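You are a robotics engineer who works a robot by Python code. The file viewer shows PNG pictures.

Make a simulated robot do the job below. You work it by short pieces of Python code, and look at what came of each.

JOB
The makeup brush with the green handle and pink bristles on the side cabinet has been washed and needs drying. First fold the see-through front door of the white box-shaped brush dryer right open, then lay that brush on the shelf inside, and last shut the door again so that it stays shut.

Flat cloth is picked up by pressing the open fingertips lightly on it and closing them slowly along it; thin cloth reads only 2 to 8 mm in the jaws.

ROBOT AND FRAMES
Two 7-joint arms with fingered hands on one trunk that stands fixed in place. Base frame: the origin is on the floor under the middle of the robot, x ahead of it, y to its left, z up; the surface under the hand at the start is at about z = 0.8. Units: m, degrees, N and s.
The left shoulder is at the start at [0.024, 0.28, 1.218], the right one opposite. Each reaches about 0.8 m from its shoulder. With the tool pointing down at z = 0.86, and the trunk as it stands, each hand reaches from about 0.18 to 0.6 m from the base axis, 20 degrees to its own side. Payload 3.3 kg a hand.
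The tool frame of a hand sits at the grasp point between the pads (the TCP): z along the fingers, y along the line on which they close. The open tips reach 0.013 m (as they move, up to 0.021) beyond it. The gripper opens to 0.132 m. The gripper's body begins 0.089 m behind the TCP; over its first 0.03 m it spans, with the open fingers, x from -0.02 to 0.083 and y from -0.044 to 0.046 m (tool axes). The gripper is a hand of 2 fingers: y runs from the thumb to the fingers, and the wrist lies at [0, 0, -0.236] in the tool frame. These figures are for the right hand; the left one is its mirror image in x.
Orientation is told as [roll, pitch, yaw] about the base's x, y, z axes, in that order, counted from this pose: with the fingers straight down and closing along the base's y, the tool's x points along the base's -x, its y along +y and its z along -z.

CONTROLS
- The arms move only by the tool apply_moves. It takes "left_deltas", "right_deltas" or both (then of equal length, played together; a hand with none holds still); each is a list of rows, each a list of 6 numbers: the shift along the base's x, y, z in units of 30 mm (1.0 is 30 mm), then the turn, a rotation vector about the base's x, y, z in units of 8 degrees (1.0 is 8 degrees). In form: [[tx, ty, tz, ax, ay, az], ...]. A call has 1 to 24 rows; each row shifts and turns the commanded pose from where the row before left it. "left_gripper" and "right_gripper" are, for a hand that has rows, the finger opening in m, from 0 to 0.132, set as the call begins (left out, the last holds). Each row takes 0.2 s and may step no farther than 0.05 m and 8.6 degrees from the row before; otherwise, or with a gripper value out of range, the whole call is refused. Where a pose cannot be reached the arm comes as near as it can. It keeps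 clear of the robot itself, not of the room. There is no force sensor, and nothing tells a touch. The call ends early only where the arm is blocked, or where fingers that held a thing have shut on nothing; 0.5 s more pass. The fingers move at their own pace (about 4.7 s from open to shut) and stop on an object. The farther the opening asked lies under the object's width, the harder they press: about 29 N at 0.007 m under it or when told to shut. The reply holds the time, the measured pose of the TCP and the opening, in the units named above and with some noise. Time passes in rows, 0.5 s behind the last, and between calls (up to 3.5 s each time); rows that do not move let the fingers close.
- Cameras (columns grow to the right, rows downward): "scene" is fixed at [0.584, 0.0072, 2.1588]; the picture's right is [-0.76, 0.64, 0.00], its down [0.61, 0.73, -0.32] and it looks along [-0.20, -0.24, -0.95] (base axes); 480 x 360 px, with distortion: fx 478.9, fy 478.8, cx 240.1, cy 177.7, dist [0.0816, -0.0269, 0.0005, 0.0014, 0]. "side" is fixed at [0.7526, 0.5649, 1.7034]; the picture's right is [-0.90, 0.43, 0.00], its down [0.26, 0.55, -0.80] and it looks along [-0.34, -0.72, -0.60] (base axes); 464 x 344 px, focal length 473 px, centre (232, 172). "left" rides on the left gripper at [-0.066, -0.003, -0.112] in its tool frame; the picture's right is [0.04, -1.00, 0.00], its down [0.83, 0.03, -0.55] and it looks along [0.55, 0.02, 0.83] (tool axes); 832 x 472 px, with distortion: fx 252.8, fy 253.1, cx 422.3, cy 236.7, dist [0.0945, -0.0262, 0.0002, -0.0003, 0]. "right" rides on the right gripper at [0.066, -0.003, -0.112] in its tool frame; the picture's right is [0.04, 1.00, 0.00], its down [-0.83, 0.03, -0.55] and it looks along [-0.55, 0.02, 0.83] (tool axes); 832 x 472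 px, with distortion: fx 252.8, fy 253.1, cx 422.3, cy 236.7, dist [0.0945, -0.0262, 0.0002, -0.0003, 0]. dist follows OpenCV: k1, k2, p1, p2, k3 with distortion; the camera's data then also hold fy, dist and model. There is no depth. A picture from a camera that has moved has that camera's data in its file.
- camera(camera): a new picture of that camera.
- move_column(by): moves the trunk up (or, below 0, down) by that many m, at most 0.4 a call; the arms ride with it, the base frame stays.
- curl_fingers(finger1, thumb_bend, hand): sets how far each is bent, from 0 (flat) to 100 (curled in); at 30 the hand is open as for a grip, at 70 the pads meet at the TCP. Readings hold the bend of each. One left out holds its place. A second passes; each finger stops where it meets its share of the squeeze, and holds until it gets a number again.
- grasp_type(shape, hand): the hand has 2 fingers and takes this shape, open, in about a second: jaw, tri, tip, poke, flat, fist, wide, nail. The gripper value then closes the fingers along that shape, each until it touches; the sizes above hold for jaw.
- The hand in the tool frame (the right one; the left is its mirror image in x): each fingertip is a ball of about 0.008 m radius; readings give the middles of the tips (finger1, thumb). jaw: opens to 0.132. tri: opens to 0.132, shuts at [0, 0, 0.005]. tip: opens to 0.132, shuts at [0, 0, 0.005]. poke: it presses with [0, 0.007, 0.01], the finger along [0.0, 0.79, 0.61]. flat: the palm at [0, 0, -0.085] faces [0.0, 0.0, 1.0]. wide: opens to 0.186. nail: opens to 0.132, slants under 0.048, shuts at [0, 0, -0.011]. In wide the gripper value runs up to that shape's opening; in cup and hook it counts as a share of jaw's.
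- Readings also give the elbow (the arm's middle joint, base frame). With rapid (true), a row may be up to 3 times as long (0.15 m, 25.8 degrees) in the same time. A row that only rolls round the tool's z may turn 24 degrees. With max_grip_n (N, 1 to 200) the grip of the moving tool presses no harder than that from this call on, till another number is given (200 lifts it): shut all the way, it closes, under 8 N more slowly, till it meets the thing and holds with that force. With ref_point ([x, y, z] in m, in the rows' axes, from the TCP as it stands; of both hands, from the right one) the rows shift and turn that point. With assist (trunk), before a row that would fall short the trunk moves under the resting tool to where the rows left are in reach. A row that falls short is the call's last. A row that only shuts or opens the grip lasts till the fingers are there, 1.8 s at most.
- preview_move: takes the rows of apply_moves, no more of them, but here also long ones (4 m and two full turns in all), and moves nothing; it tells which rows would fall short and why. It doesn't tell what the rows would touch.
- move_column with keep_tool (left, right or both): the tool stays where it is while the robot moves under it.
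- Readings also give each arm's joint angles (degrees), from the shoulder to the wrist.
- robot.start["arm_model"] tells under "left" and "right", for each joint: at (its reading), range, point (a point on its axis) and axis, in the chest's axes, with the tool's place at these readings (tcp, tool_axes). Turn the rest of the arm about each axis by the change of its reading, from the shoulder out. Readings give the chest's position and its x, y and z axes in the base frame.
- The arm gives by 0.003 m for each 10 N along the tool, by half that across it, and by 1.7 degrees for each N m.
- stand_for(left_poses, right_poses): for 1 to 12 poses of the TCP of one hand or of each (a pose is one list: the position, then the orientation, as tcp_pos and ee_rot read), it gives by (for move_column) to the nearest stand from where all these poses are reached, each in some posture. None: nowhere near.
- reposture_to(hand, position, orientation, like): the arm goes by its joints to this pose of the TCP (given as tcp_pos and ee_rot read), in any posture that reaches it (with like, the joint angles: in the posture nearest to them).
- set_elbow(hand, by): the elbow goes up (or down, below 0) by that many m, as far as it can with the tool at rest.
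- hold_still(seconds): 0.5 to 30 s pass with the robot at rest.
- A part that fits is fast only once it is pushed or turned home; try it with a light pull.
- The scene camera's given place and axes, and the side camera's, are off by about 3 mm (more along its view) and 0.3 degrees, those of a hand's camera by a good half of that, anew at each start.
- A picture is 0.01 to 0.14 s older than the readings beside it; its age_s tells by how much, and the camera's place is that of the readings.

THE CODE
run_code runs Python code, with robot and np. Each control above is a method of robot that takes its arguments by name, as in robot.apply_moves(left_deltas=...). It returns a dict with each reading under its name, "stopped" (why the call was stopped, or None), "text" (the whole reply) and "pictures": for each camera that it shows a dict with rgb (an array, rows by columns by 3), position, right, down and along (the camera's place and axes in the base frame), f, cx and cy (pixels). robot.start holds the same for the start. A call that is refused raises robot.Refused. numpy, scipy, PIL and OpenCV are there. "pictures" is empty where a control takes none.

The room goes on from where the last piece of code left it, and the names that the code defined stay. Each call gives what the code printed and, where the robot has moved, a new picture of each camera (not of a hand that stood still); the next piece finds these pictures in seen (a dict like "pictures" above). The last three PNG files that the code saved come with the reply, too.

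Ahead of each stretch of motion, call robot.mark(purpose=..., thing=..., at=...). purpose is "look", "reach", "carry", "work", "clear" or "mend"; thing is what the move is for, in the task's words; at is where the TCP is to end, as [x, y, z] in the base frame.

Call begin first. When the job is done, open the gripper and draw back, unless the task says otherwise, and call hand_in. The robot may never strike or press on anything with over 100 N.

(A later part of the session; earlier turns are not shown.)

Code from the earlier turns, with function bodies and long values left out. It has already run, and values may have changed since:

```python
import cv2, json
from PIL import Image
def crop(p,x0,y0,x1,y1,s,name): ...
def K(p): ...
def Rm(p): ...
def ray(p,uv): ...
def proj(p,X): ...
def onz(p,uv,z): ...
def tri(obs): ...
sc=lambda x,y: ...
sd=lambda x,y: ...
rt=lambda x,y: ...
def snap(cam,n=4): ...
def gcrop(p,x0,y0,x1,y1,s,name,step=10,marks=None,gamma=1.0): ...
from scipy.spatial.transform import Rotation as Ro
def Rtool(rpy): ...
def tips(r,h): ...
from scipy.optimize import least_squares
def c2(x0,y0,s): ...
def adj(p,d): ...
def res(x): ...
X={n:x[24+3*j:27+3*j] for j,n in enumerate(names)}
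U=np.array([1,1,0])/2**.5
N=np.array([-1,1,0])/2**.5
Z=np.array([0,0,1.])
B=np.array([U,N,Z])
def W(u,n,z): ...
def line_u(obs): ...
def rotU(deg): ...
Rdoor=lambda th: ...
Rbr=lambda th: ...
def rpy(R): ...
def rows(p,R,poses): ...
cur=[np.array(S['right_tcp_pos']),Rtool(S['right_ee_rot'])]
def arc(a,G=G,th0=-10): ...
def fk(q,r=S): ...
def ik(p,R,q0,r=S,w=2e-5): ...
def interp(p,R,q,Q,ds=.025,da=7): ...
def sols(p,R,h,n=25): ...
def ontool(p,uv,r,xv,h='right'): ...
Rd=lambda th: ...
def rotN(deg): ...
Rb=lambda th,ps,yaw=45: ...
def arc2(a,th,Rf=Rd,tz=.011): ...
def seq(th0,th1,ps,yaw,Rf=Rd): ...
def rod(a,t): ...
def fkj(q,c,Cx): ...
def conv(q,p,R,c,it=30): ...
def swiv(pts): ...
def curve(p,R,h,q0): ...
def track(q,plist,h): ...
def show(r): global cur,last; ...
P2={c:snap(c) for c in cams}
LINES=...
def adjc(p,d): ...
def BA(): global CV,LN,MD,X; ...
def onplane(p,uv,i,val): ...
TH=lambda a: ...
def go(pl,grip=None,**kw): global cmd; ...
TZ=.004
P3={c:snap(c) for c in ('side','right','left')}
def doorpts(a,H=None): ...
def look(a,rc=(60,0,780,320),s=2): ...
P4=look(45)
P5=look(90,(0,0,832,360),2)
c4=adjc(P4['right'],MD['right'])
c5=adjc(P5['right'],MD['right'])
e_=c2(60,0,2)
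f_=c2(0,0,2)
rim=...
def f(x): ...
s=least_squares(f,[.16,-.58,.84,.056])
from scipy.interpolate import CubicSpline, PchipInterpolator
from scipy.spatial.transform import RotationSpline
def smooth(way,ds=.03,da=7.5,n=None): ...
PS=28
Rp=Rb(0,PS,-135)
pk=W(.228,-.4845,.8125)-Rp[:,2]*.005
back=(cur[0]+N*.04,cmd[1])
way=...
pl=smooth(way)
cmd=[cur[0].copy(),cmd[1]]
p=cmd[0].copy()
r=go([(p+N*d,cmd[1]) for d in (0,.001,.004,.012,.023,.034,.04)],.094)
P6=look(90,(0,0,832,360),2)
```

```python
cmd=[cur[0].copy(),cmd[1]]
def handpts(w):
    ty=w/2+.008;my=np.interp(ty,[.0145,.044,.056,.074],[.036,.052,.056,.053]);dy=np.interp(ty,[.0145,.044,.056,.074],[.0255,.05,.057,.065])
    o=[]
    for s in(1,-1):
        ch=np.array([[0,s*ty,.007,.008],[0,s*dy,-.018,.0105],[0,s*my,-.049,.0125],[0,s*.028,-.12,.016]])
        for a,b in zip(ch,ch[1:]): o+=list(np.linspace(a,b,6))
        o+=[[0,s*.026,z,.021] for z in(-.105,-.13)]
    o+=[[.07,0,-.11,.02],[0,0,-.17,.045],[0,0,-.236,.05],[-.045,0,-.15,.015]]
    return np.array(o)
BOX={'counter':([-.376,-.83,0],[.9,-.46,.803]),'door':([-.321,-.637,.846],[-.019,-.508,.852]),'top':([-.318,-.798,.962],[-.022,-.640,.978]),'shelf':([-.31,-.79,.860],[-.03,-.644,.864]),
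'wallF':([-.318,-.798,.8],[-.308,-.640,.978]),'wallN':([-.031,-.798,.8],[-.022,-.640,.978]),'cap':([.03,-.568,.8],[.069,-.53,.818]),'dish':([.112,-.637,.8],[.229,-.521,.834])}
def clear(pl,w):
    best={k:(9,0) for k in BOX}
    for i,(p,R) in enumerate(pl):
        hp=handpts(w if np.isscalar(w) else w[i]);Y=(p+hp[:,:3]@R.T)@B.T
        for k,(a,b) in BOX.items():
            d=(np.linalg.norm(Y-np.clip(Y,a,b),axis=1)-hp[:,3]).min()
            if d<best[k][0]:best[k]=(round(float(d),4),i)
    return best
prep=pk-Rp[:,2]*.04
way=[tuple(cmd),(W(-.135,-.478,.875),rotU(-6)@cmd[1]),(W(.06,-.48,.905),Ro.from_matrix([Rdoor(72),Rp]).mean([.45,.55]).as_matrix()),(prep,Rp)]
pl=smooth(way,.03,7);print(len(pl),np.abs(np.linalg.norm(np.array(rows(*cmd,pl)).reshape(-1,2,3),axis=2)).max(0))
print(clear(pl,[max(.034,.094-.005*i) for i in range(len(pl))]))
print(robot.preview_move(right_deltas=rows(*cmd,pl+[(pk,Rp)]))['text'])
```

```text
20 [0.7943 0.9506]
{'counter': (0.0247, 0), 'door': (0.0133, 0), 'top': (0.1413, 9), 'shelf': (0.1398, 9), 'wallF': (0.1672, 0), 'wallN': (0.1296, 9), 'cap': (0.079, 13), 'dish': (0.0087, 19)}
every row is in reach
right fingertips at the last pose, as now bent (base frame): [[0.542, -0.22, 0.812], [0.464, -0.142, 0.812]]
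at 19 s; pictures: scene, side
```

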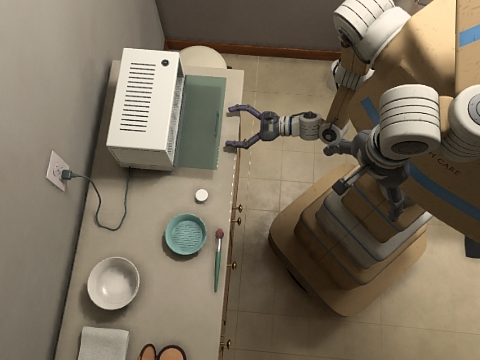

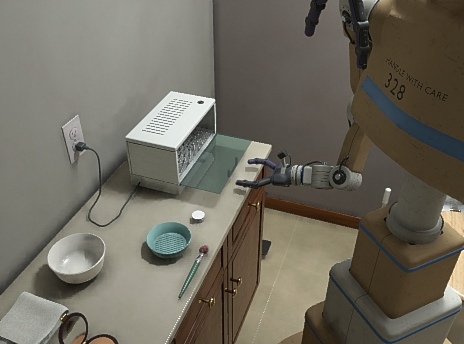

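```python
robot.mark(purpose='reach',thing='makeup brush with the green handle and pink bristles',at=[float(a) for a in pk])
r=go(pl,.032)
P7={c:snap(c) for c in ('side','right','scene')};c7=adjc(P7['right'],MD['right'])
mk=np.vstack([tips(r,'right'),X['bristle'],X['ferr'],X['bend'],W(.228,-.4845,.8125)])
gcrop(P7['right'],300,40,560,380,3,'a.png',step=20,marks=proj(c7,mk))
gcrop(P7['side'],150,190,260,310,8,'b.png',marks=proj(CV['side'],mk),gamma=.7)
```

```text
stopped None | t 23.0 | tcp unz [ 0.207  -0.4831  0.8521] rpy [0.1, 27.8, -134.8] w 0.0322 bend [60.0, 60.0]
  tips [[-0.0003, 0.0247, 0.0054], [-0.0002, -0.025, 0.0043]] q [30.8, 18.6, -25.8, 63.4, -53.8, -40.0, 118.5] elbow [0.1825, -0.3621, 1.1286] chest [0.0034, -0.0019, 1.3576]
  err mm [ 0.1671  1.4046 -0.1326] deg [-0.0887  0.1998  0.1532] tips unz [[0.2094, -0.5078, 0.8472], [0.2088, -0.4581, 0.8482]]
at 23 s; pictures: scene, right, side, a.png, b.png
```

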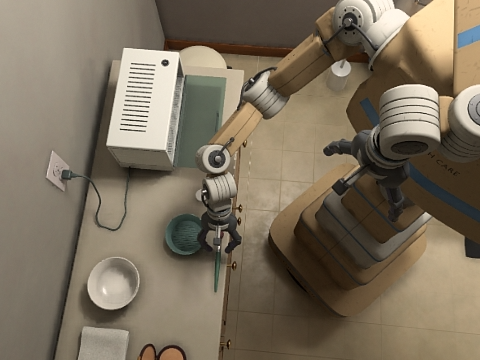

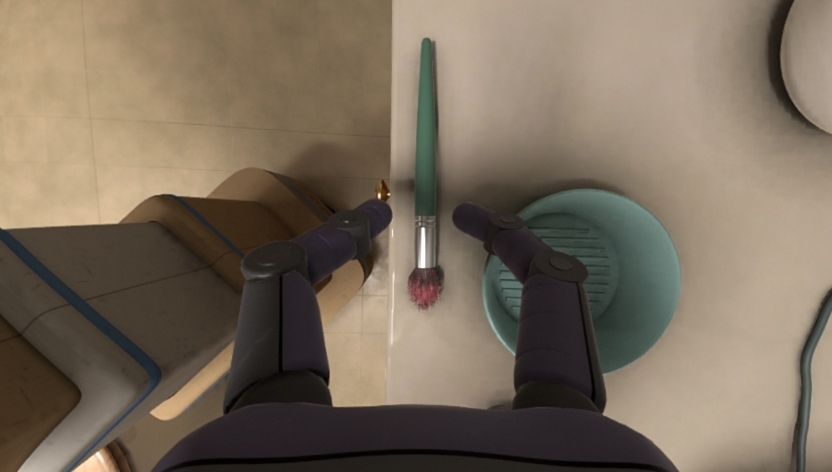

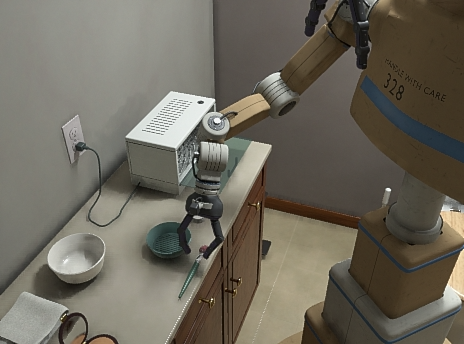

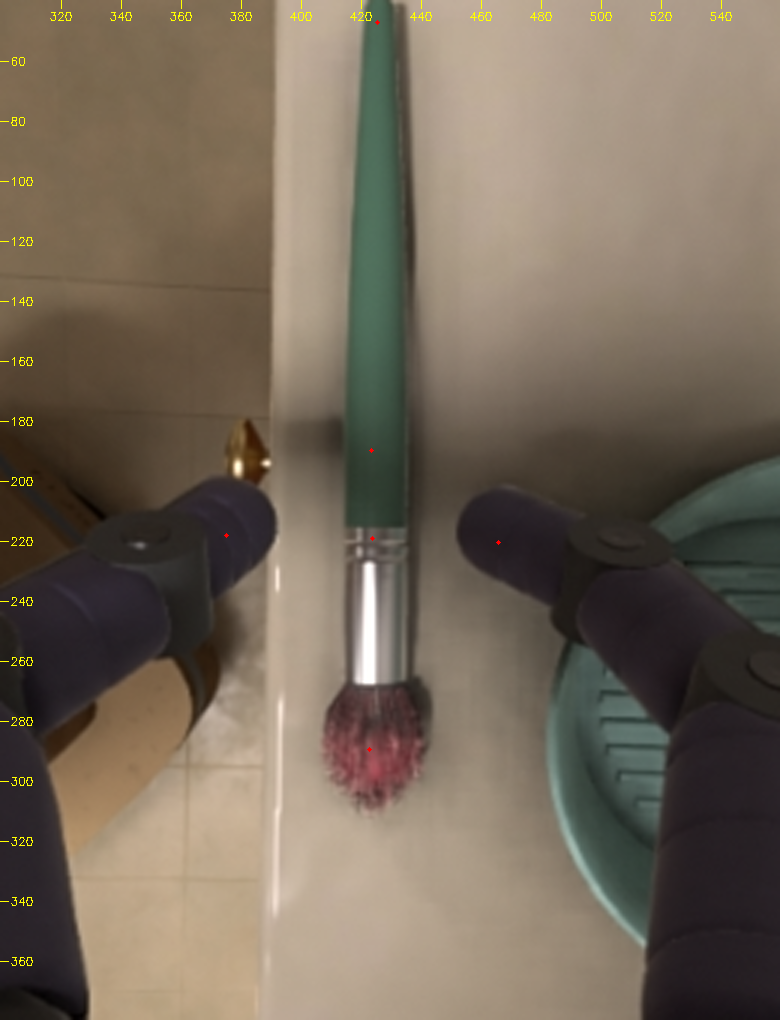

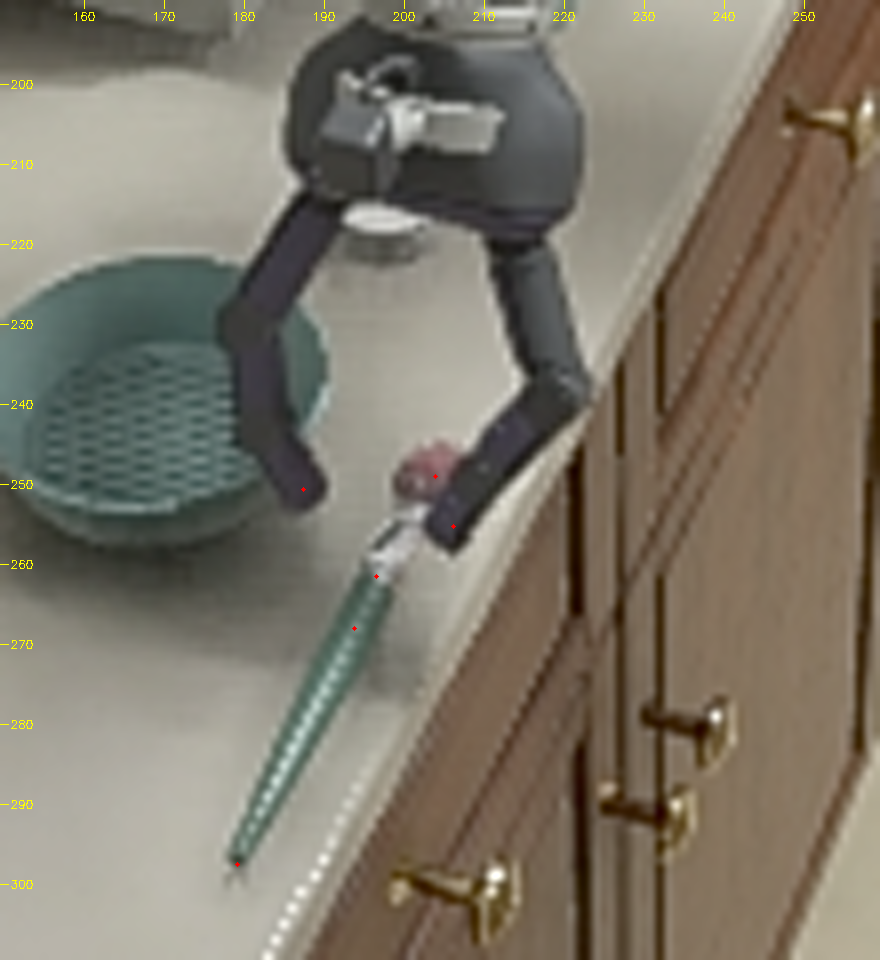

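```python
S7=last;g_=c2(300,40,3);c6=adjc(P6['right'],MD['right'])
for uv,xv in [(g_(617,537),.0105),((560,262),.0125),(g_(143,537),.0105),((272,255),.0125)]: print(ontool(c7,uv,S7,xv))
for nme,o in {'ferr':[(c7,g_(376,528)),(CV['r2'],(14.5,370)),(CV['right'],(532,222)),(CV['side'],(196.3,261.5))],'neck':[(c7,g_(376,682)),(CV['r2'],(57,370)),(CV['right'],(519.5,208))],'end':[(c7,(426.5,39)),(CV['side'],(179,297.5)),(CV['r1'],(534.5,219.5))]}.items():
    Y,e=tri(o);print(nme,B@Y,e)
for uv in (g_(346,450),g_(405,450),g_(347,350),g_(405,350),g_(376,810),(426.5,38),g_(273,300)): print(onplane(c7,uv,2,.811))
print('edge',onplane(c7,g_(273,300),2,.797),onplane(c7,g_(277,580),2,.802))
print('edge z',onplane(c6,f_(850,574),1,-.4635),onplane(c6,f_(850,586),1,-.460),onplane(c6,f_(850,617),1,-.460))
gcrop(P2['right'],0,330,130,420,9,'a.png',marks=proj(CV['r2'],[W(u,-.4857,z) for u in(.21,.175) for z in (.803,.808,.813,.818)]))
gcrop(P6['right'],640,220,832,340,6,'b.png',marks=proj(c6,[W(-.376,-.46,z) for z in (.793,.798,.803)]))
```

```text
[ 0.0105  0.0397 -0.0106]
[ 0.0125  0.0491 -0.0446]
[ 0.0105 -0.0337 -0.0155]
[ 0.0125 -0.0512 -0.0455]
ferr [ 0.2098 -0.4855  0.8159] [array([-1.1,  1.2]), array([-0.6,  0.3]), array([-0.5,  0.5]), array([-0. ,  0.3])]
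neck [ 0.1736 -0.487   0.8093] [array([-1.1,  0.4]), array([1.4, 0.3]), array([-0.1,  0.9])]
end [ 0.3193 -0.4821  0.8095] [array([-1.8,  1.3]), array([0. , 0.1]), array([-0.3,  0.5])]
[ 0.2279 -0.4788  0.811 ]
[ 0.2284 -0.4923  0.811 ]
[ 0.2498 -0.4783  0.811 ]
[ 0.2503 -0.4913  0.811 ]
[ 0.1434 -0.4889  0.811 ]
[ 0.3197 -0.4832  0.811 ]
[ 0.2595 -0.4617  0.811 ]
edge [ 0.2632 -0.4602  0.797 ] [ 0.1968 -0.4629  0.802 ]
edge z [-0.1706 -0.4635  0.7952] [-0.1707 -0.46    0.7946] [-0.1714 -0.46    0.7786]
at 23 s; pictures: a.png, b.png
```

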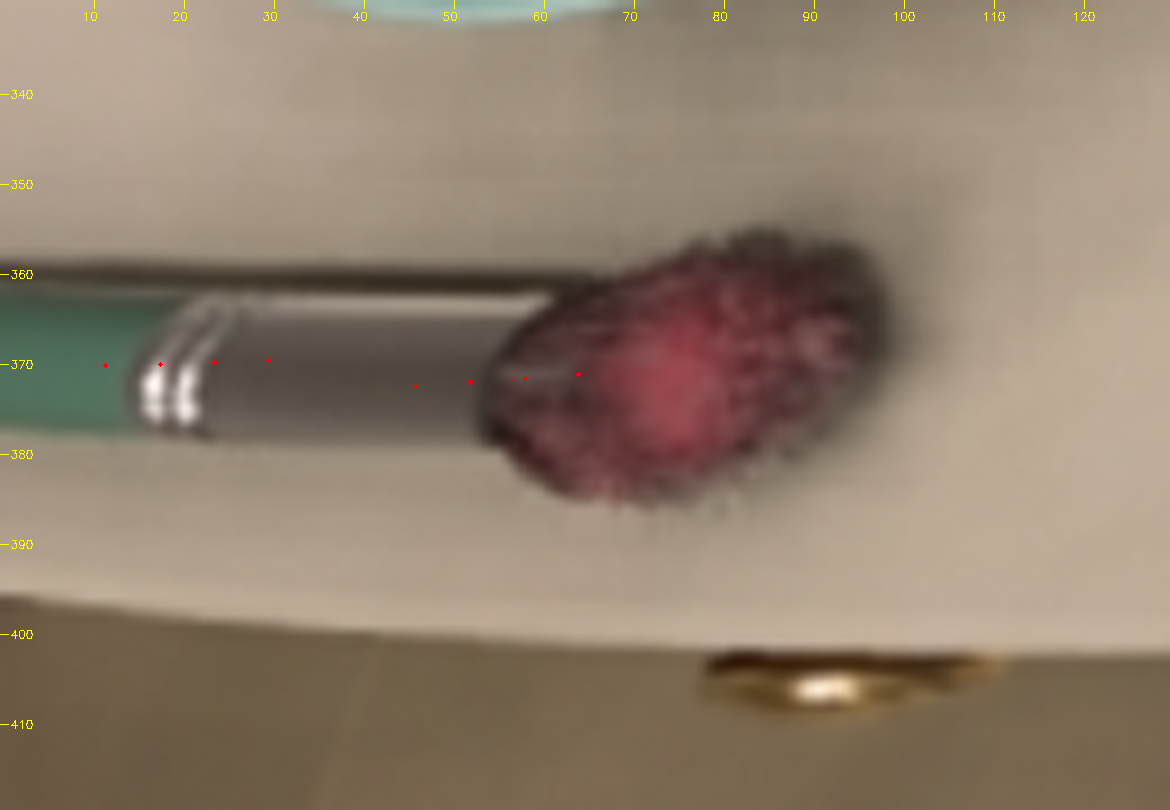

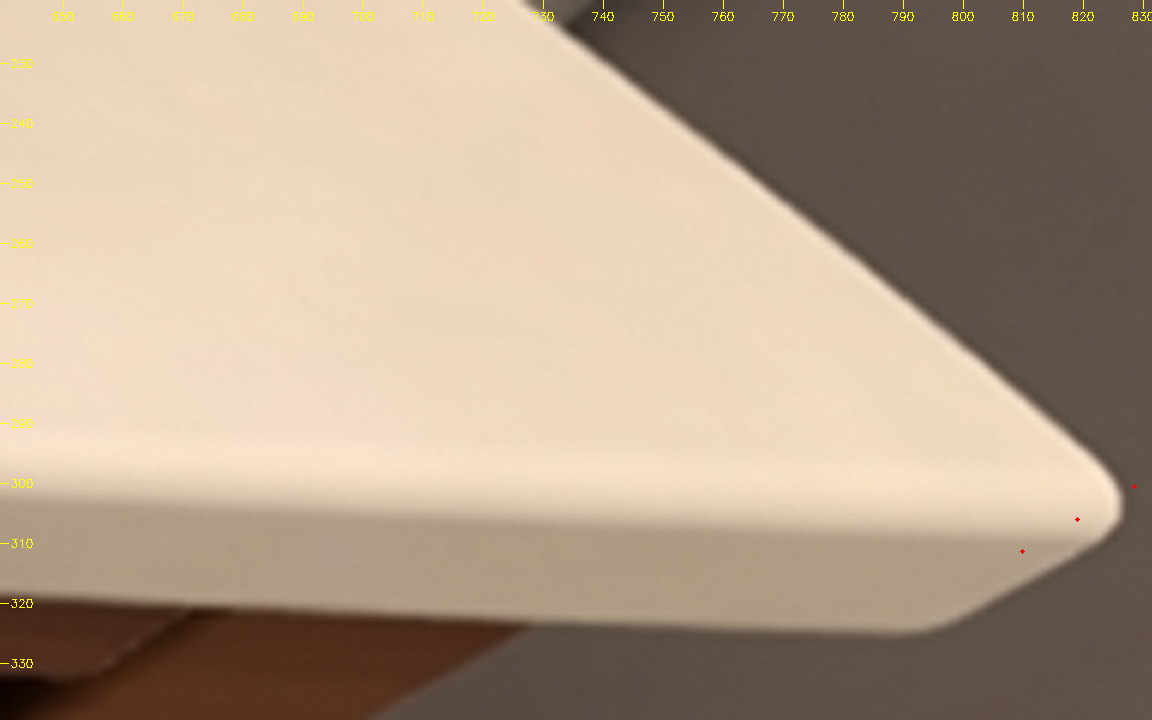

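```python
def handpts(w):
    ty=w/2+.0085;T_=[.015,.025,.044,.056,.074]
    my=np.interp(ty,T_,[.047,.0505,.054,.057,.053]);mz=np.interp(ty,T_,[-.043,-.045,-.049,-.051,-.052])
    dy=np.interp(ty,T_,[.029,.037,.05,.058,.065]);dz=np.interp(ty,T_,[-.013,-.014,-.018,-.02,-.02])
    o=[]
    for s in(1,-1):
        ch=np.array([[0,s*ty,.0055,.008],[0,s*dy,dz,.0095],[0,s*my,mz,.012],[0,s*.028,-.105,.012]])
        for a,b,k in zip(ch,ch[1:],(3,4,7)): o+=list(np.linspace(a,b,k,endpoint=False))
        o+=[[0,s*.025,z,.021] for z in(-.108,-.12,-.132)]
        o+=[[.072+a*.83*.006+b*.55*.007,-.003+s*.011,-.1215+a*.55*.006-b*.83*.007,.008] for a in(1,-1) for b in(1,-1)]
    o+=[[0,0,z,.022] for z in(-.108,-.13)]+[[.062,0,-.14,.007],[.05,0,-.155,.007],[.035,0,-.165,.012],[0,0,-.16,.032],[0,0,-.2,.038],[0,0,-.236,.045],[-.04,0,-.165,.012],[-.04,0,-.19,.012]]
    return np.array(o)
def overlay(p,c,r,box,s,name):
    gcrop(p,*box,s,name,gamma=.7);im=np.array(Image.open(name))
    hp=handpts(r['right_width']);Y=np.array(r['right_tcp_pos'])+hp[:,:3]@Rtool(r['right_ee_rot']).T
    for y,rad in zip(Y,hp[:,3]):
        v=y-c['position'];v/=np.linalg.norm(v);a=np.cross(v,Z);a/=np.linalg.norm(a);b=np.cross(v,a);t=np.linspace(0,2*np.pi,24)[:,None]
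        uv=proj(c,y+rad*(np.cos(t)*a+np.sin(t)*b));cv2.polylines(im,[((uv-box[:2]+.5)*s).astype(np.int32)],True,(255,60,60),1)
    Image.fromarray(im).save(name)
overlay(P7['side'],CV['side'],S7,(165,130,245,270),8,'a.png')
S3={'right_width':.0705,'right_tcp_pos':W(-.1686,-.6177,.9593),'right_ee_rot':[.4,55,135.3]}
overlay(P3['left'],adjc(P3['left'],MD['left']),S3,(630,10,800,180),6,'b.png')
overlay(P6['side'],CV['side'],{'right_width':.0947,'right_tcp_pos':W(-.1694,-.4837,.8267),'right_ee_rot':[.5,80,135.5]},(225,135,345,205),9,'c.png')
```

```text
at 23 s; pictures: a.png, b.png, c.png
```

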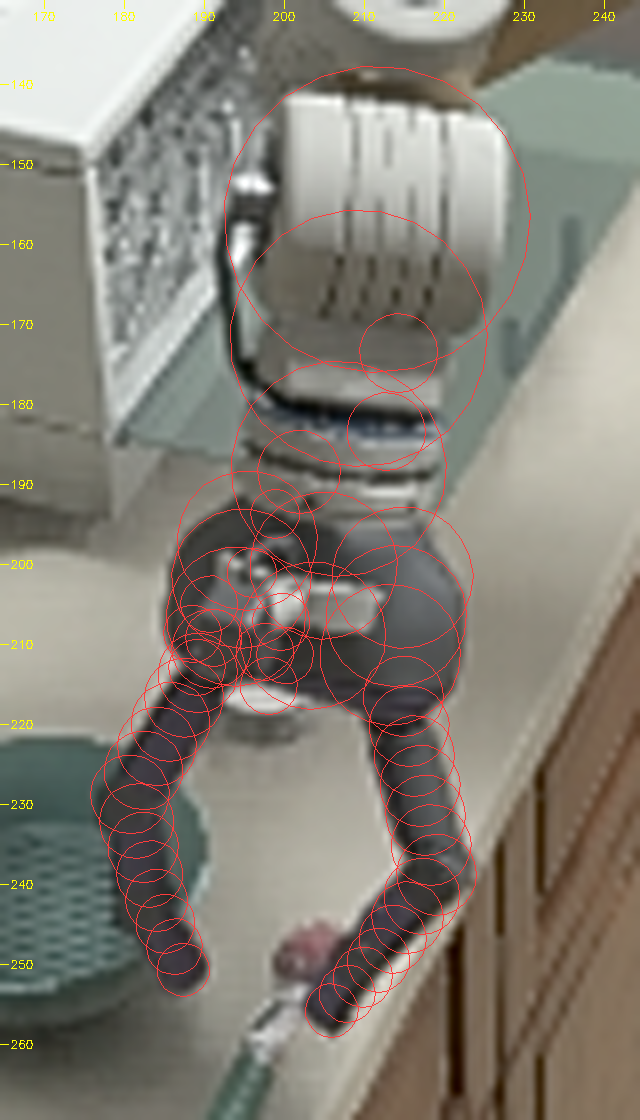

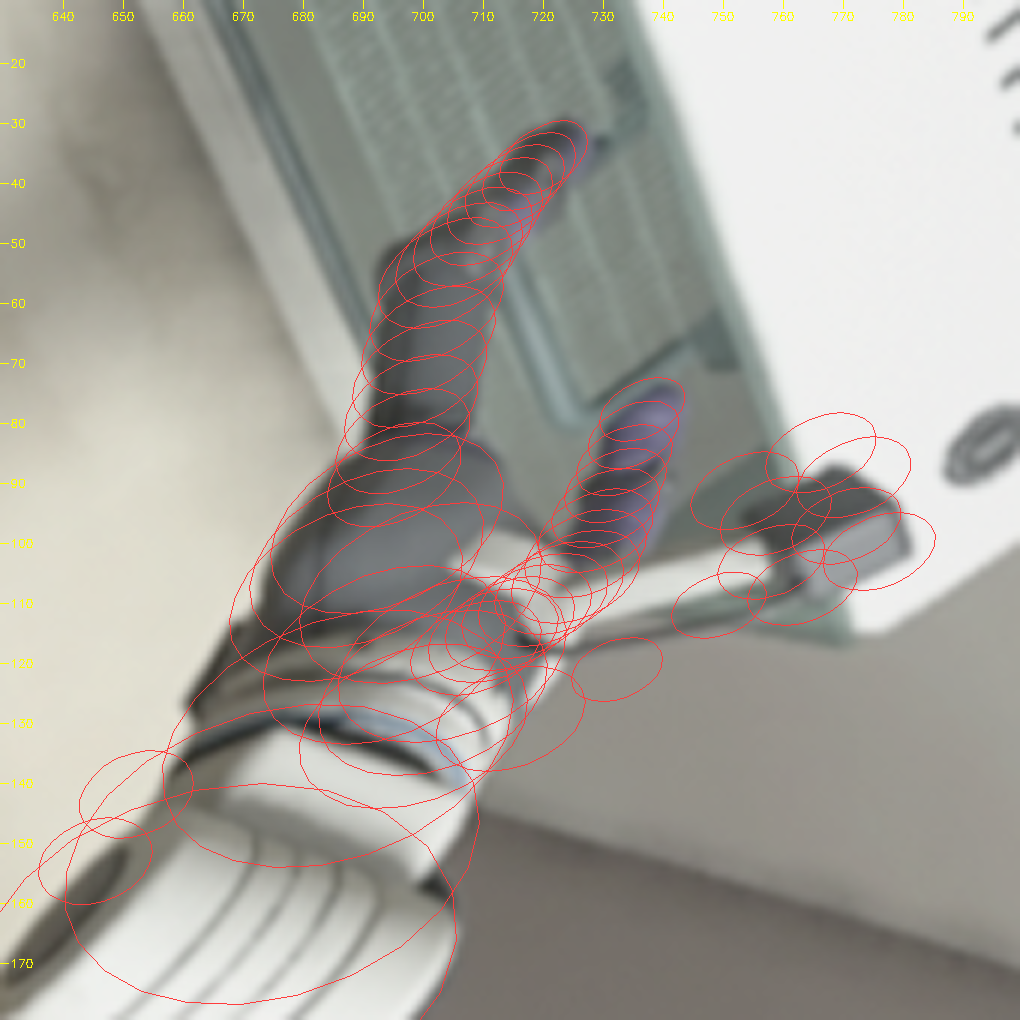

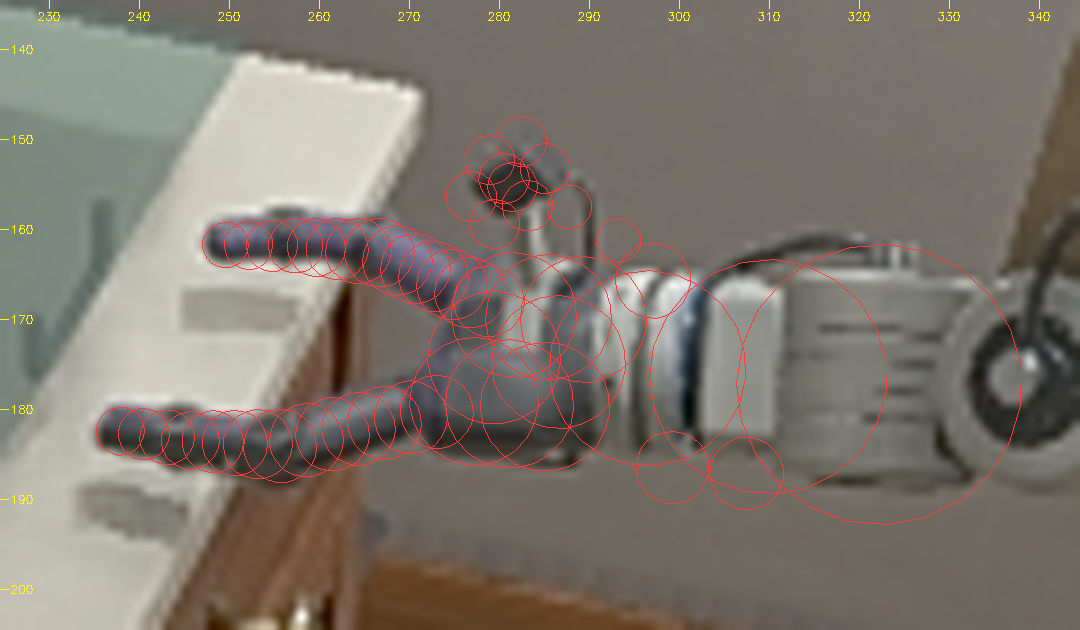

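```python
from scipy.optimize import differential_evolution
BOX['back']=([-.318,-.80,.8],[-.022,-.789,.978])
def rotZ(d): return rod(Z,np.radians(d))
RT135=Rtool([0,0,-135])
def place(ps,phi,rho,pit,s,nh,zg,ug=-.17):
    Q=rotZ(-phi)@rod(N,np.radians(pit))@rod(-U,np.radians(rho));R=Q@rod(-N,np.radians(ps))@RT135;b=Q@U
    g=W(ug,nh+s*(b@N),zg);return g-R[:,2]*.0055,R,g-s*b,g+(.163-s)*b
HPc=handpts(.024)
def cl(p,R,hp=HPc):
    Y=(p+hp[:,:3]@R.T)@B.T;o={}
    for k in('door','top','shelf','wallF','wallN'):
        a,b=np.array(BOX[k]);
        if k in('shelf','door'):a=a-[0,0,.1]
        if k=='top':b=b+[0,0,.1]
        q=np.maximum(a-Y,Y-b);o[k]=np.linalg.norm(np.maximum(q,0),axis=1)+np.minimum(q.max(1),0)-hp[:,3]
    return o
tipi=np.where(HPc[:,2]>-.016)[0]
for s in (.045,.065):
 for nh in (-.667,-.677):
  for drop in (.004,.008,.012,.017):
    def f(x,pr=False):
        ps,phi,rho=x;p,R,hd,en=place(ps,phi,rho,0,s,nh,.8715+drop,-.15);o=cl(p,R);o['shelf'][tipi]=o['shelf'][tipi]*4+.002
        m=min(min(v.min() for v in o.values()),(en@N+.785))
        if pr:print('s',s,'nh',nh,'drop',drop,'ps,phi,rho',np.round(x),{k:round(1000*v.min(),1).item() for k,v in o.items()},'end',round(en@N,3))
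        return -m
    o=differential_evolution(f,[(-10,75),(-40,55),(0,80)],seed=1,popsize=15,maxiter=40,tol=1e-3,polish=False);f(o.x,True)
```

```text
s 0.045 nh -0.667 drop 0.004 ps,phi,rho [-10. -40.  38.] {'door': 3.0, 'top': 3.0, 'shelf': 34.7, 'wallF': 106.3, 'wallN': 94.7} end -0.562
s 0.045 nh -0.667 drop 0.008 ps,phi,rho [-10. -40.  47.] {'door': 4.4, 'top': 4.4, 'shelf': 33.3, 'wallF': 105.7, 'wallN': 101.3} end -0.562
s 0.045 nh -0.667 drop 0.012 ps,phi,rho [-10. -40.  54.] {'door': 6.3, 'top': 6.3, 'shelf': 32.2, 'wallF': 107.9, 'wallN': 103.2} end -0.562
s 0.045 nh -0.667 drop 0.017 ps,phi,rho [-10. -40.  58.] {'door': 8.5, 'top': 8.5, 'shelf': 31.5, 'wallF': 110.5, 'wallN': 104.1} end -0.562
s 0.045 nh -0.677 drop 0.004 ps,phi,rho [-10. -40.  42.] {'door': 1.8, 'top': 0.3, 'shelf': 0.4, 'wallF': 97.7, 'wallN': 98.1} end -0.572
s 0.045 nh -0.677 drop 0.008 ps,phi,rho [-10. -40.  45.] {'door': 5.0, 'top': -1.6, 'shelf': -1.5, 'wallF': 98.1, 'wallN': 100.3} end -0.572
s 0.045 nh -0.677 drop 0.012 ps,phi,rho [69. 39. 21.] {'door': 18.4, 'top': 4.8, 'shelf': 4.8, 'wallF': 35.7, 'wallN': 98.9} end -0.78
s 0.045 nh -0.677 drop 0.017 ps,phi,rho [73. 38. 21.] {'door': 19.9, 'top': 7.9, 'shelf': 7.9, 'wallF': 28.5, 'wallN': 99.3} end -0.777
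s 0.065 nh -0.667 drop 0.004 ps,phi,rho [-10. -40.  28.] {'door': 5.9, 'top': 5.9, 'shelf': 42.4, 'wallF': 119.7, 'wallN': 87.5} end -0.562
s 0.065 nh -0.667 drop 0.008 ps,phi,rho [-10. -40.  37.] {'door': 7.1, 'top': 7.1, 'shelf': 48.2, 'wallF': 116.4, 'wallN': 95.1} end -0.562
s 0.065 nh -0.667 drop 0.012 ps,phi,rho [-10. -40.  44.] {'door': 9.3, 'top': 9.3, 'shelf': 47.6, 'wallF': 116.6, 'wallN': 100.1} end -0.562
s 0.065 nh -0.667 drop 0.017 ps,phi,rho [-10. -40.  50.] {'door': 12.9, 'top': 12.9, 'shelf': 47.0, 'wallF': 118.0, 'wallN': 102.6} end -0.562
s 0.065 nh -0.677 drop 0.004 ps,phi,rho [-10. -40.  36.] {'door': 3.5, 'top': 3.5, 'shelf': 37.9, 'wallF': 109.0, 'wallN': 93.2} end -0.572
s 0.065 nh -0.677 drop 0.008 ps,phi,rho [-10. -40.  45.] {'door': 5.0, 'top': 5.0, 'shelf': 36.7, 'wallF': 107.8, 'wallN': 100.4} end -0.572
s 0.065 nh -0.677 drop 0.012 ps,phi,rho [-10. -40.  52.] {'door': 7.3, 'top': 7.3, 'shelf': 35.5, 'wallF': 109.7, 'wallN': 102.9} end -0.572
s 0.065 nh -0.677 drop 0.017 ps,phi,rho [-10. -40.  56.] {'door': 9.5, 'top': 9.5, 'shelf': 34.9, 'wallF': 112.1, 'wallN': 103.7} end -0.572
at 23 s; pictures: none, as the robot has not moved
```

```python
def opt(s,nh,drop,psr,phr=(0,55),pitr=(-1e-6,1e-6)):
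    def f(x,pr=False):
        ps,phi,rho,pit=x;p,R,hd,en=place(ps,phi,rho,pit,s,nh,.8715+drop,-.15)
        sh=max(0,en@N-(nh+.01));p=p-sh*N;hd=hd-sh*N;en=en-sh*N
        o=cl(p,R);o['shelf'][tipi]=o['shelf'][tipi]*4+.002
        m=min(min(v.min() for v in o.values()),(en@N+.785)*2,(hd@N+.772)*2,(hd[2]-.872)*4+.015,(en[2]-.867)*4+.015)
        if pr:print('s',s,'nh',nh,'drop',drop,'ps,phi,rho,pit',np.round(x),{k:round(1000*v.min(),1).item() for k,v in o.items()},'end',round(en@N,3),'head',round(hd@N,3))
        return -m
    o=differential_evolution(f,[psr,phr,(0,80),pitr],seed=1,popsize=12,maxiter=45,tol=1e-3,polish=False);f(o.x,True);return o.x
for psr in ((0,35),(35,60),(60,78)):
  for s in (.04,.06):
    for drop in (.006,.012,.018): opt(s,-.667,drop,psr)
print('camera under')
for s in (.10,.125):
    for drop in (.006,.012,.018): opt(s,-.667,drop,(-55,0),(-55,0))
```

```text
s 0.04 nh -0.667 drop 0.006 ps,phi,rho,pit [35. 35. 29. -0.] {'door': 18.1, 'top': -15.5, 'shelf': -15.5, 'wallF': 94.0, 'wallN': 74.9} end -0.761 head -0.667
s 0.04 nh -0.667 drop 0.012 ps,phi,rho,pit [35. 12. 44.  0.] {'door': 10.2, 'top': -8.9, 'shelf': -8.9, 'wallF': 73.8, 'wallN': 107.9} end -0.702 head -0.667
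s 0.04 nh -0.667 drop 0.018 ps,phi,rho,pit [34.  0. 57. -0.] {'door': 6.9, 'top': -5.8, 'shelf': -5.8, 'wallF': 66.9, 'wallN': 111.0} end -0.667 head -0.667
s 0.06 nh -0.667 drop 0.006 ps,phi,rho,pit [24.  0. 31. -0.] {'door': 10.2, 'top': -18.0, 'shelf': -18.0, 'wallF': 59.4, 'wallN': 100.5} end -0.667 head -0.667
s 0.06 nh -0.667 drop 0.012 ps,phi,rho,pit [34.  0. 44. -0.] {'door': 9.8, 'top': -9.3, 'shelf': -9.3, 'wallF': 51.6, 'wallN': 111.0} end -0.667 head -0.667
s 0.06 nh -0.667 drop 0.018 ps,phi,rho,pit [34.  0. 57. -0.] {'door': 6.9, 'top': -5.8, 'shelf': -5.8, 'wallF': 66.9, 'wallN': 111.0} end -0.667 head -0.667
s 0.04 nh -0.667 drop 0.006 ps,phi,rho,pit [60. 45. 16.  0.] {'door': 20.4, 'top': 1.4, 'shelf': 1.4, 'wallF': 52.9, 'wallN': 96.9} end -0.781 head -0.667
s 0.04 nh -0.667 drop 0.012 ps,phi,rho,pit [60. 45. 28.  0.] {'door': 17.1, 'top': 3.5, 'shelf': 3.5, 'wallF': 68.9, 'wallN': 96.9} end -0.783 head -0.667
s 0.04 nh -0.667 drop 0.018 ps,phi,rho,pit [60. 46. 38. -0.] {'door': 15.3, 'top': 3.2, 'shelf': 3.2, 'wallF': 80.0, 'wallN': 98.0} end -0.783 head -0.667
s 0.06 nh -0.667 drop 0.006 ps,phi,rho,pit [60. 40. 20.  0.] {'door': 19.0, 'top': -4.6, 'shelf': -4.6, 'wallF': 47.8, 'wallN': 98.5} end -0.773 head -0.667
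s 0.06 nh -0.667 drop 0.012 ps,phi,rho,pit [60. 47. 34.  0.] {'door': 13.1, 'top': -1.5, 'shelf': -1.5, 'wallF': 72.9, 'wallN': 96.8} end -0.786 head -0.667
s 0.06 nh -0.667 drop 0.018 ps,phi,rho,pit [60. 47. 42.  0.] {'door': 11.6, 'top': -1.1, 'shelf': -1.1, 'wallF': 81.6, 'wallN': 96.9} end -0.785 head -0.667
s 0.04 nh -0.667 drop 0.006 ps,phi,rho,pit [78. 45.  4. -0.] {'door': 9.9, 'top': 6.4, 'shelf': 6.3, 'wallF': 30.9, 'wallN': 96.6} end -0.782 head -0.667
s 0.04 nh -0.667 drop 0.012 ps,phi,rho,pit [78. 44.  8. -0.] {'door': 16.1, 'top': 10.0, 'shelf': 10.0, 'wallF': 31.0, 'wallN': 96.9} end -0.78 head -0.667
s 0.04 nh -0.667 drop 0.018 ps,phi,rho,pit [78. 43. 11. -0.] {'door': 22.2, 'top': 13.7, 'shelf': 13.7, 'wallF': 31.3, 'wallN': 97.3} end -0.778 head -0.667
s 0.06 nh -0.667 drop 0.006 ps,phi,rho,pit [78. 46. 11. -0.] {'door': 10.0, 'top': 1.5, 'shelf': 1.5, 'wallF': 31.8, 'wallN': 96.5} end -0.784 head -0.667
s 0.06 nh -0.667 drop 0.012 ps,phi,rho,pit [77. 45. 16.  0.] {'door': 17.3, 'top': 5.2, 'shelf': 5.2, 'wallF': 33.2, 'wallN': 97.0} end -0.782 head -0.667
s 0.06 nh -0.667 drop 0.018 ps,phi,rho,pit [73. 44. 21.  0.] {'door': 21.0, 'top': 9.0, 'shelf': 9.0, 'wallF': 38.3, 'wallN': 97.7} end -0.78 head -0.667
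camera under
s 0.1 nh -0.667 drop 0.006 ps,phi,rho,pit [-55. -46.  21.  -0.] {'door': 19.7, 'top': -5.5, 'shelf': -5.5, 'wallF': 133.8, 'wallN': 29.0} end -0.657 head -0.775
s 0.1 nh -0.667 drop 0.012 ps,phi,rho,pit [-55. -45.  36.   0.] {'door': 13.7, 'top': -0.8, 'shelf': -0.8, 'wallF': 135.0, 'wallN': 32.3} end -0.657 head -0.772
s 0.1 nh -0.667 drop 0.018 ps,phi,rho,pit [-55.  -3.  52.  -0.] {'door': 4.6, 'top': 1.4, 'shelf': 1.4, 'wallF': 149.3, 'wallN': 1.4} end -0.658 head -0.667
s 0.125 nh -0.667 drop 0.006 ps,phi,rho,pit [-55. -44.  16.  -0.] {'door': 19.4, 'top': 1.7, 'shelf': 1.7, 'wallF': 135.0, 'wallN': 28.4} end -0.657 head -0.771
s 0.125 nh -0.667 drop 0.012 ps,phi,rho,pit [-55. -44.  30.   0.] {'door': 16.2, 'top': 4.9, 'shelf': 4.9, 'wallF': 136.0, 'wallN': 44.6} end -0.657 head -0.769
s 0.125 nh -0.667 drop 0.018 ps,phi,rho,pit [-55. -25.  48.   0.] {'door': 8.6, 'top': 1.7, 'shelf': 1.7, 'wallF': 144.2, 'wallN': 17.3} end -0.657 head -0.725
at 23 s; pictures: none, as the robot has not moved
```

```python
def dishcl(p,R,w):
    hp=handpts(w);Y=(p+hp[:,:3]@R.T)@B.T;rr=np.linalg.norm(Y[:,:2]-[.1704,-.5791],axis=1)
    return (np.hypot(rr-.0585,np.maximum(Y[:,2]-.8325,0)+.5*np.minimum(Y[:,2]-.8325,0))-hp[:,3]).min()
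print('rim check',[np.round(np.linalg.norm(onplane(c7,uv,2,.8323)[:2]-[.1704,-.5791]),4) for uv in ((482,280),(585,188),(681,282),(650,350))])
for ug in (.228,.238,.248):
  for ps in (15,20,28):
    R=Rb(0,ps,-135);p=W(ug,-.485,.8085)-R[:,2]*.0055
    q=conv(np.array(last['right_joint angles']),p,R,np.array(last['chest position']))[0]
    print(ug,ps,round(dishcl(p,R,.026),4),None if q is None else np.round(q))
def place2(ps,phi,rho,pit,s,ng,zg,ug=-.16):
    Q=rotZ(-phi)@rod(N,np.radians(pit))@rod(-U,np.radians(rho));R=Q@rod(-N,np.radians(ps))@RT135;b=Q@U
    g=W(ug,ng,zg);return g-R[:,2]*.0055,R,g-s*b,g+(.163-s)*b
HPs=handpts(.0135)
for ps in (20,28):
 for phi in (-6,0):
  for ng in (-.652,-.657,-.662,-.667):
    def f(x,pr=False):
        rho,zg,pit=x;p,R,hd,en=place2(ps,phi,rho,pit,.08,ng,zg);o=cl(p,R,HPs);o2=cl(p+R[:,1]*.003,R,handpts(.0195))
        m=min(o['door'].min(),o['shelf'].min()*2,o2['top'].min(),(hd[2]-.875)*3+.005)
        if pr:print(ps,phi,ng,'rho,zg,pit',np.round(x,3),{k:round(1000*v.min(),1).item() for k,v in o.items()},round(1000*o2['top'].min(),1))
        return -m
    o=differential_evolution(f,[(30,80),(.88,.895),(-5,5)],seed=1,popsize=10,maxiter=25,polish=False);f(o.x,True)
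```

```text
rim check [np.float64(0.0562), np.float64(0.0597), np.float64(0.0619), np.float64(0.0614)]
0.228 15 0.0052 [ 49.   4. -33.  22. -43. -39. 104.]
0.228 20 0.0031 [ 43.   9. -32.  34. -45. -37. 107.]
0.228 28 -0.0003 [ 36.  13. -30.  44. -43. -32. 107.]
0.238 15 0.0114 [ 53.  -0. -28.  10. -37. -38.  94.]
0.238 20 0.0091 [ 45.   6. -32.  28. -42. -36. 105.]
0.238 28 0.005 [ 38.  11. -30.  40. -42. -31. 105.]
0.248 15 0.0179 [ 51.  -3. -14.  10. -25. -45.  77.]
0.248 20 0.015 [ 49.   3. -32.  19. -39. -34. 100.]
0.248 28 0.0102 [ 40.   9. -31.  35. -40. -30. 103.]
20 -6 -0.652 rho,zg,pit [71.941  0.895  4.935] {'door': 1.9, 'top': 4.9, 'shelf': 6.0, 'wallF': 109.3, 'wallN': 119.3} 1.8
20 -6 -0.657 rho,zg,pit [73.672  0.895  4.909] {'door': 0.2, 'top': 2.4, 'shelf': 2.9, 'wallF': 106.9, 'wallN': 119.3} 0.2
20 -6 -0.662 rho,zg,pit [75.567  0.895  4.172] {'door': -2.1, 'top': 0.8, 'shelf': -0.5, 'wallF': 104.0, 'wallN': 119.5} -2.1
20 -6 -0.667 rho,zg,pit [62.44   0.888 -4.998] {'door': 1.8, 'top': -0.1, 'shelf': -1.9, 'wallF': 85.5, 'wallN': 120.6} -3.8
20 0 -0.652 rho,zg,pit [71.556  0.895  4.932] {'door': 2.3, 'top': 5.7, 'shelf': 6.2, 'wallF': 119.2, 'wallN': 119.8} 2.3
20 0 -0.657 rho,zg,pit [73.18   0.895  4.991] {'door': 0.5, 'top': 3.1, 'shelf': 3.3, 'wallF': 117.1, 'wallN': 119.7} 0.6
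20 0 -0.662 rho,zg,pit [75.235  0.895  4.853] {'door': -1.4, 'top': 1.3, 'shelf': 0.5, 'wallF': 115.0, 'wallN': 119.8} -1.3
20 0 -0.667 rho,zg,pit [65.836  0.89  -4.984] {'door': 0.3, 'top': 0.1, 'shelf': -1.8, 'wallF': 98.7, 'wallN': 119.8} -3.8
28 -6 -0.652 rho,zg,pit [59.676  0.885 -4.933] {'door': 0.5, 'top': 4.4, 'shelf': 0.3, 'wallF': 76.9, 'wallN': 120.7} 0.5
28 -6 -0.657 rho,zg,pit [63.004  0.888 -4.845] {'door': -0.8, 'top': 3.1, 'shelf': -0.4, 'wallF': 76.6, 'wallN': 120.6} -0.8
28 -6 -0.662 rho,zg,pit [61.339  0.888 -4.949] {'door': 1.4, 'top': 1.3, 'shelf': -1.2, 'wallF': 70.0, 'wallN': 120.6} -2.4
28 -6 -0.667 rho,zg,pit [59.42   0.887 -4.943] {'door': 2.8, 'top': -0.1, 'shelf': -1.8, 'wallF': 62.9, 'wallN': 120.7} -3.5
28 0 -0.652 rho,zg,pit [59.371  0.885 -4.956] {'door': 0.9, 'top': 4.4, 'shelf': 0.4, 'wallF': 86.9, 'wallN': 119.9} 0.7
28 0 -0.657 rho,zg,pit [62.713  0.888 -4.967] {'door': -0.6, 'top': 3.2, 'shelf': -0.3, 'wallF': 86.7, 'wallN': 119.8} -0.6
28 0 -0.662 rho,zg,pit [58.914  0.887 -4.928] {'door': 2.7, 'top': 1.6, 'shelf': -1.0, 'wallF': 81.0, 'wallN': 119.9} -1.9
28 0 -0.667 rho,zg,pit [61.909  0.889 -4.997] {'door': 1.6, 'top': 0.7, 'shelf': -1.5, 'wallF': 80.7, 'wallN': 119.8} -2.9
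at 23 s; pictures: none, as the robot has not moved
```

```python
gcrop(P7['right'],460,170,700,390,4,'a.png',step=20)
CV['r7']=c7;CV['r6']=c6;CV['r4']=c4
rim2=rim+[('r7',(482,285)),('r7',(585,188)),('r7',(681,282)),('r7',(650,350)),('r7',(491,325)),('r7',(511,352))]*2
def f(x): return [np.linalg.norm(onplane(CV[c],uv,2,x[2])[:2]-x[:2])-x[3] for c,uv in rim2]
s=least_squares(f,[.17,-.58,.832,.058]);print('dish',s.x,s.fun);D=s.x
for uv in (f_(115,188),f_(127,228),f_(137,268)):
    o,v=ray(c6,uv);o=B@o;v=B@v;t=((D[:2]-o[:2])@v[:2])/(v[:2]@v[:2]);Y=o+t*v;print('wall r',np.linalg.norm(Y[:2]-D[:2]),'z',Y[2])
def dishcl(p,R,w):
    hp=handpts(w);Y=(p+hp[:,:3]@R.T)@B.T;Q=np.c_[np.linalg.norm(Y[:,:2]-D[:2],axis=1),Y[:,2]]
    a=np.array([D[3]-.005,.80]);b=np.array([D[3],D[2]]);t=np.clip((Q-a)@(b-a)/((b-a)@(b-a)),0,1)
    return (np.linalg.norm(Q-a-t[:,None]*(b-a),axis=1)-hp[:,3]).min()
bn=lambda u:np.interp(u,[.143,.32],[-.4885,-.483])
def pick(u,ps,sk,th=0,z=.809):
    R=rotU(th)@rotZ(-sk+1.8)@rotN(ps)@RT135;return W(u,bn(u),z)-R[:,2]*.0055,R
for u in (.183,.19,.2):
  for ps in (65,72,78):
    print(u,ps,[(sk,round(1000*dishcl(*pick(u,ps,sk),.024),1).item()) for sk in (0,10,15,20,25)])
```

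```text
dish [ 0.1711 -0.5802  0.8337  0.0581] [ 0.0007 -0.0019  0.0007 -0.0011 -0.0018  0.0003  0.0004  0.0036 -0.003
 -0.0013  0.     -0.0006  0.0008  0.0013  0.0015 -0.0007 -0.0006 -0.0006
  0.0008  0.0013  0.0015 -0.0007 -0.0006]
wall r 0.05419376574471155 z 0.8304196604719641
wall r 0.048759944582676164 z 0.8154177057363199
wall r 0.04232163138639394 z 0.7997393728038643
0.183 65 [(0, -10.0), (10, -5.8), (15, -1.4), (20, 2.5), (25, 5.8)]
0.183 72 [(0, -9.6), (10, -4.2), (15, 0.1), (20, 3.7), (25, 6.7)]
0.183 78 [(0, -11.2), (10, -3.2), (15, 0.9), (20, 4.3), (25, 7.2)]
0.19 65 [(0, -9.9), (10, -8.9), (15, -4.0), (20, 0.5), (25, 4.3)]
0.19 72 [(0, -11.7), (10, -7.2), (15, -2.4), (20, 1.9), (25, 5.5)]
0.19 78 [(0, -10.0), (10, -5.9), (15, -1.3), (20, 2.7), (25, 6.0)]
0.2 65 [(0, -9.8), (10, -10.7), (15, -7.8), (20, -2.5), (25, 2.2)]
0.2 72 [(0, -10.6), (10, -11.3), (15, -5.7), (20, -0.6), (25, 3.7)]
0.2 78 [(0, -9.9), (10, -9.8), (15, -4.5), (20, 0.4), (25, 4.6)]
at 23 s; pictures: a.png
```

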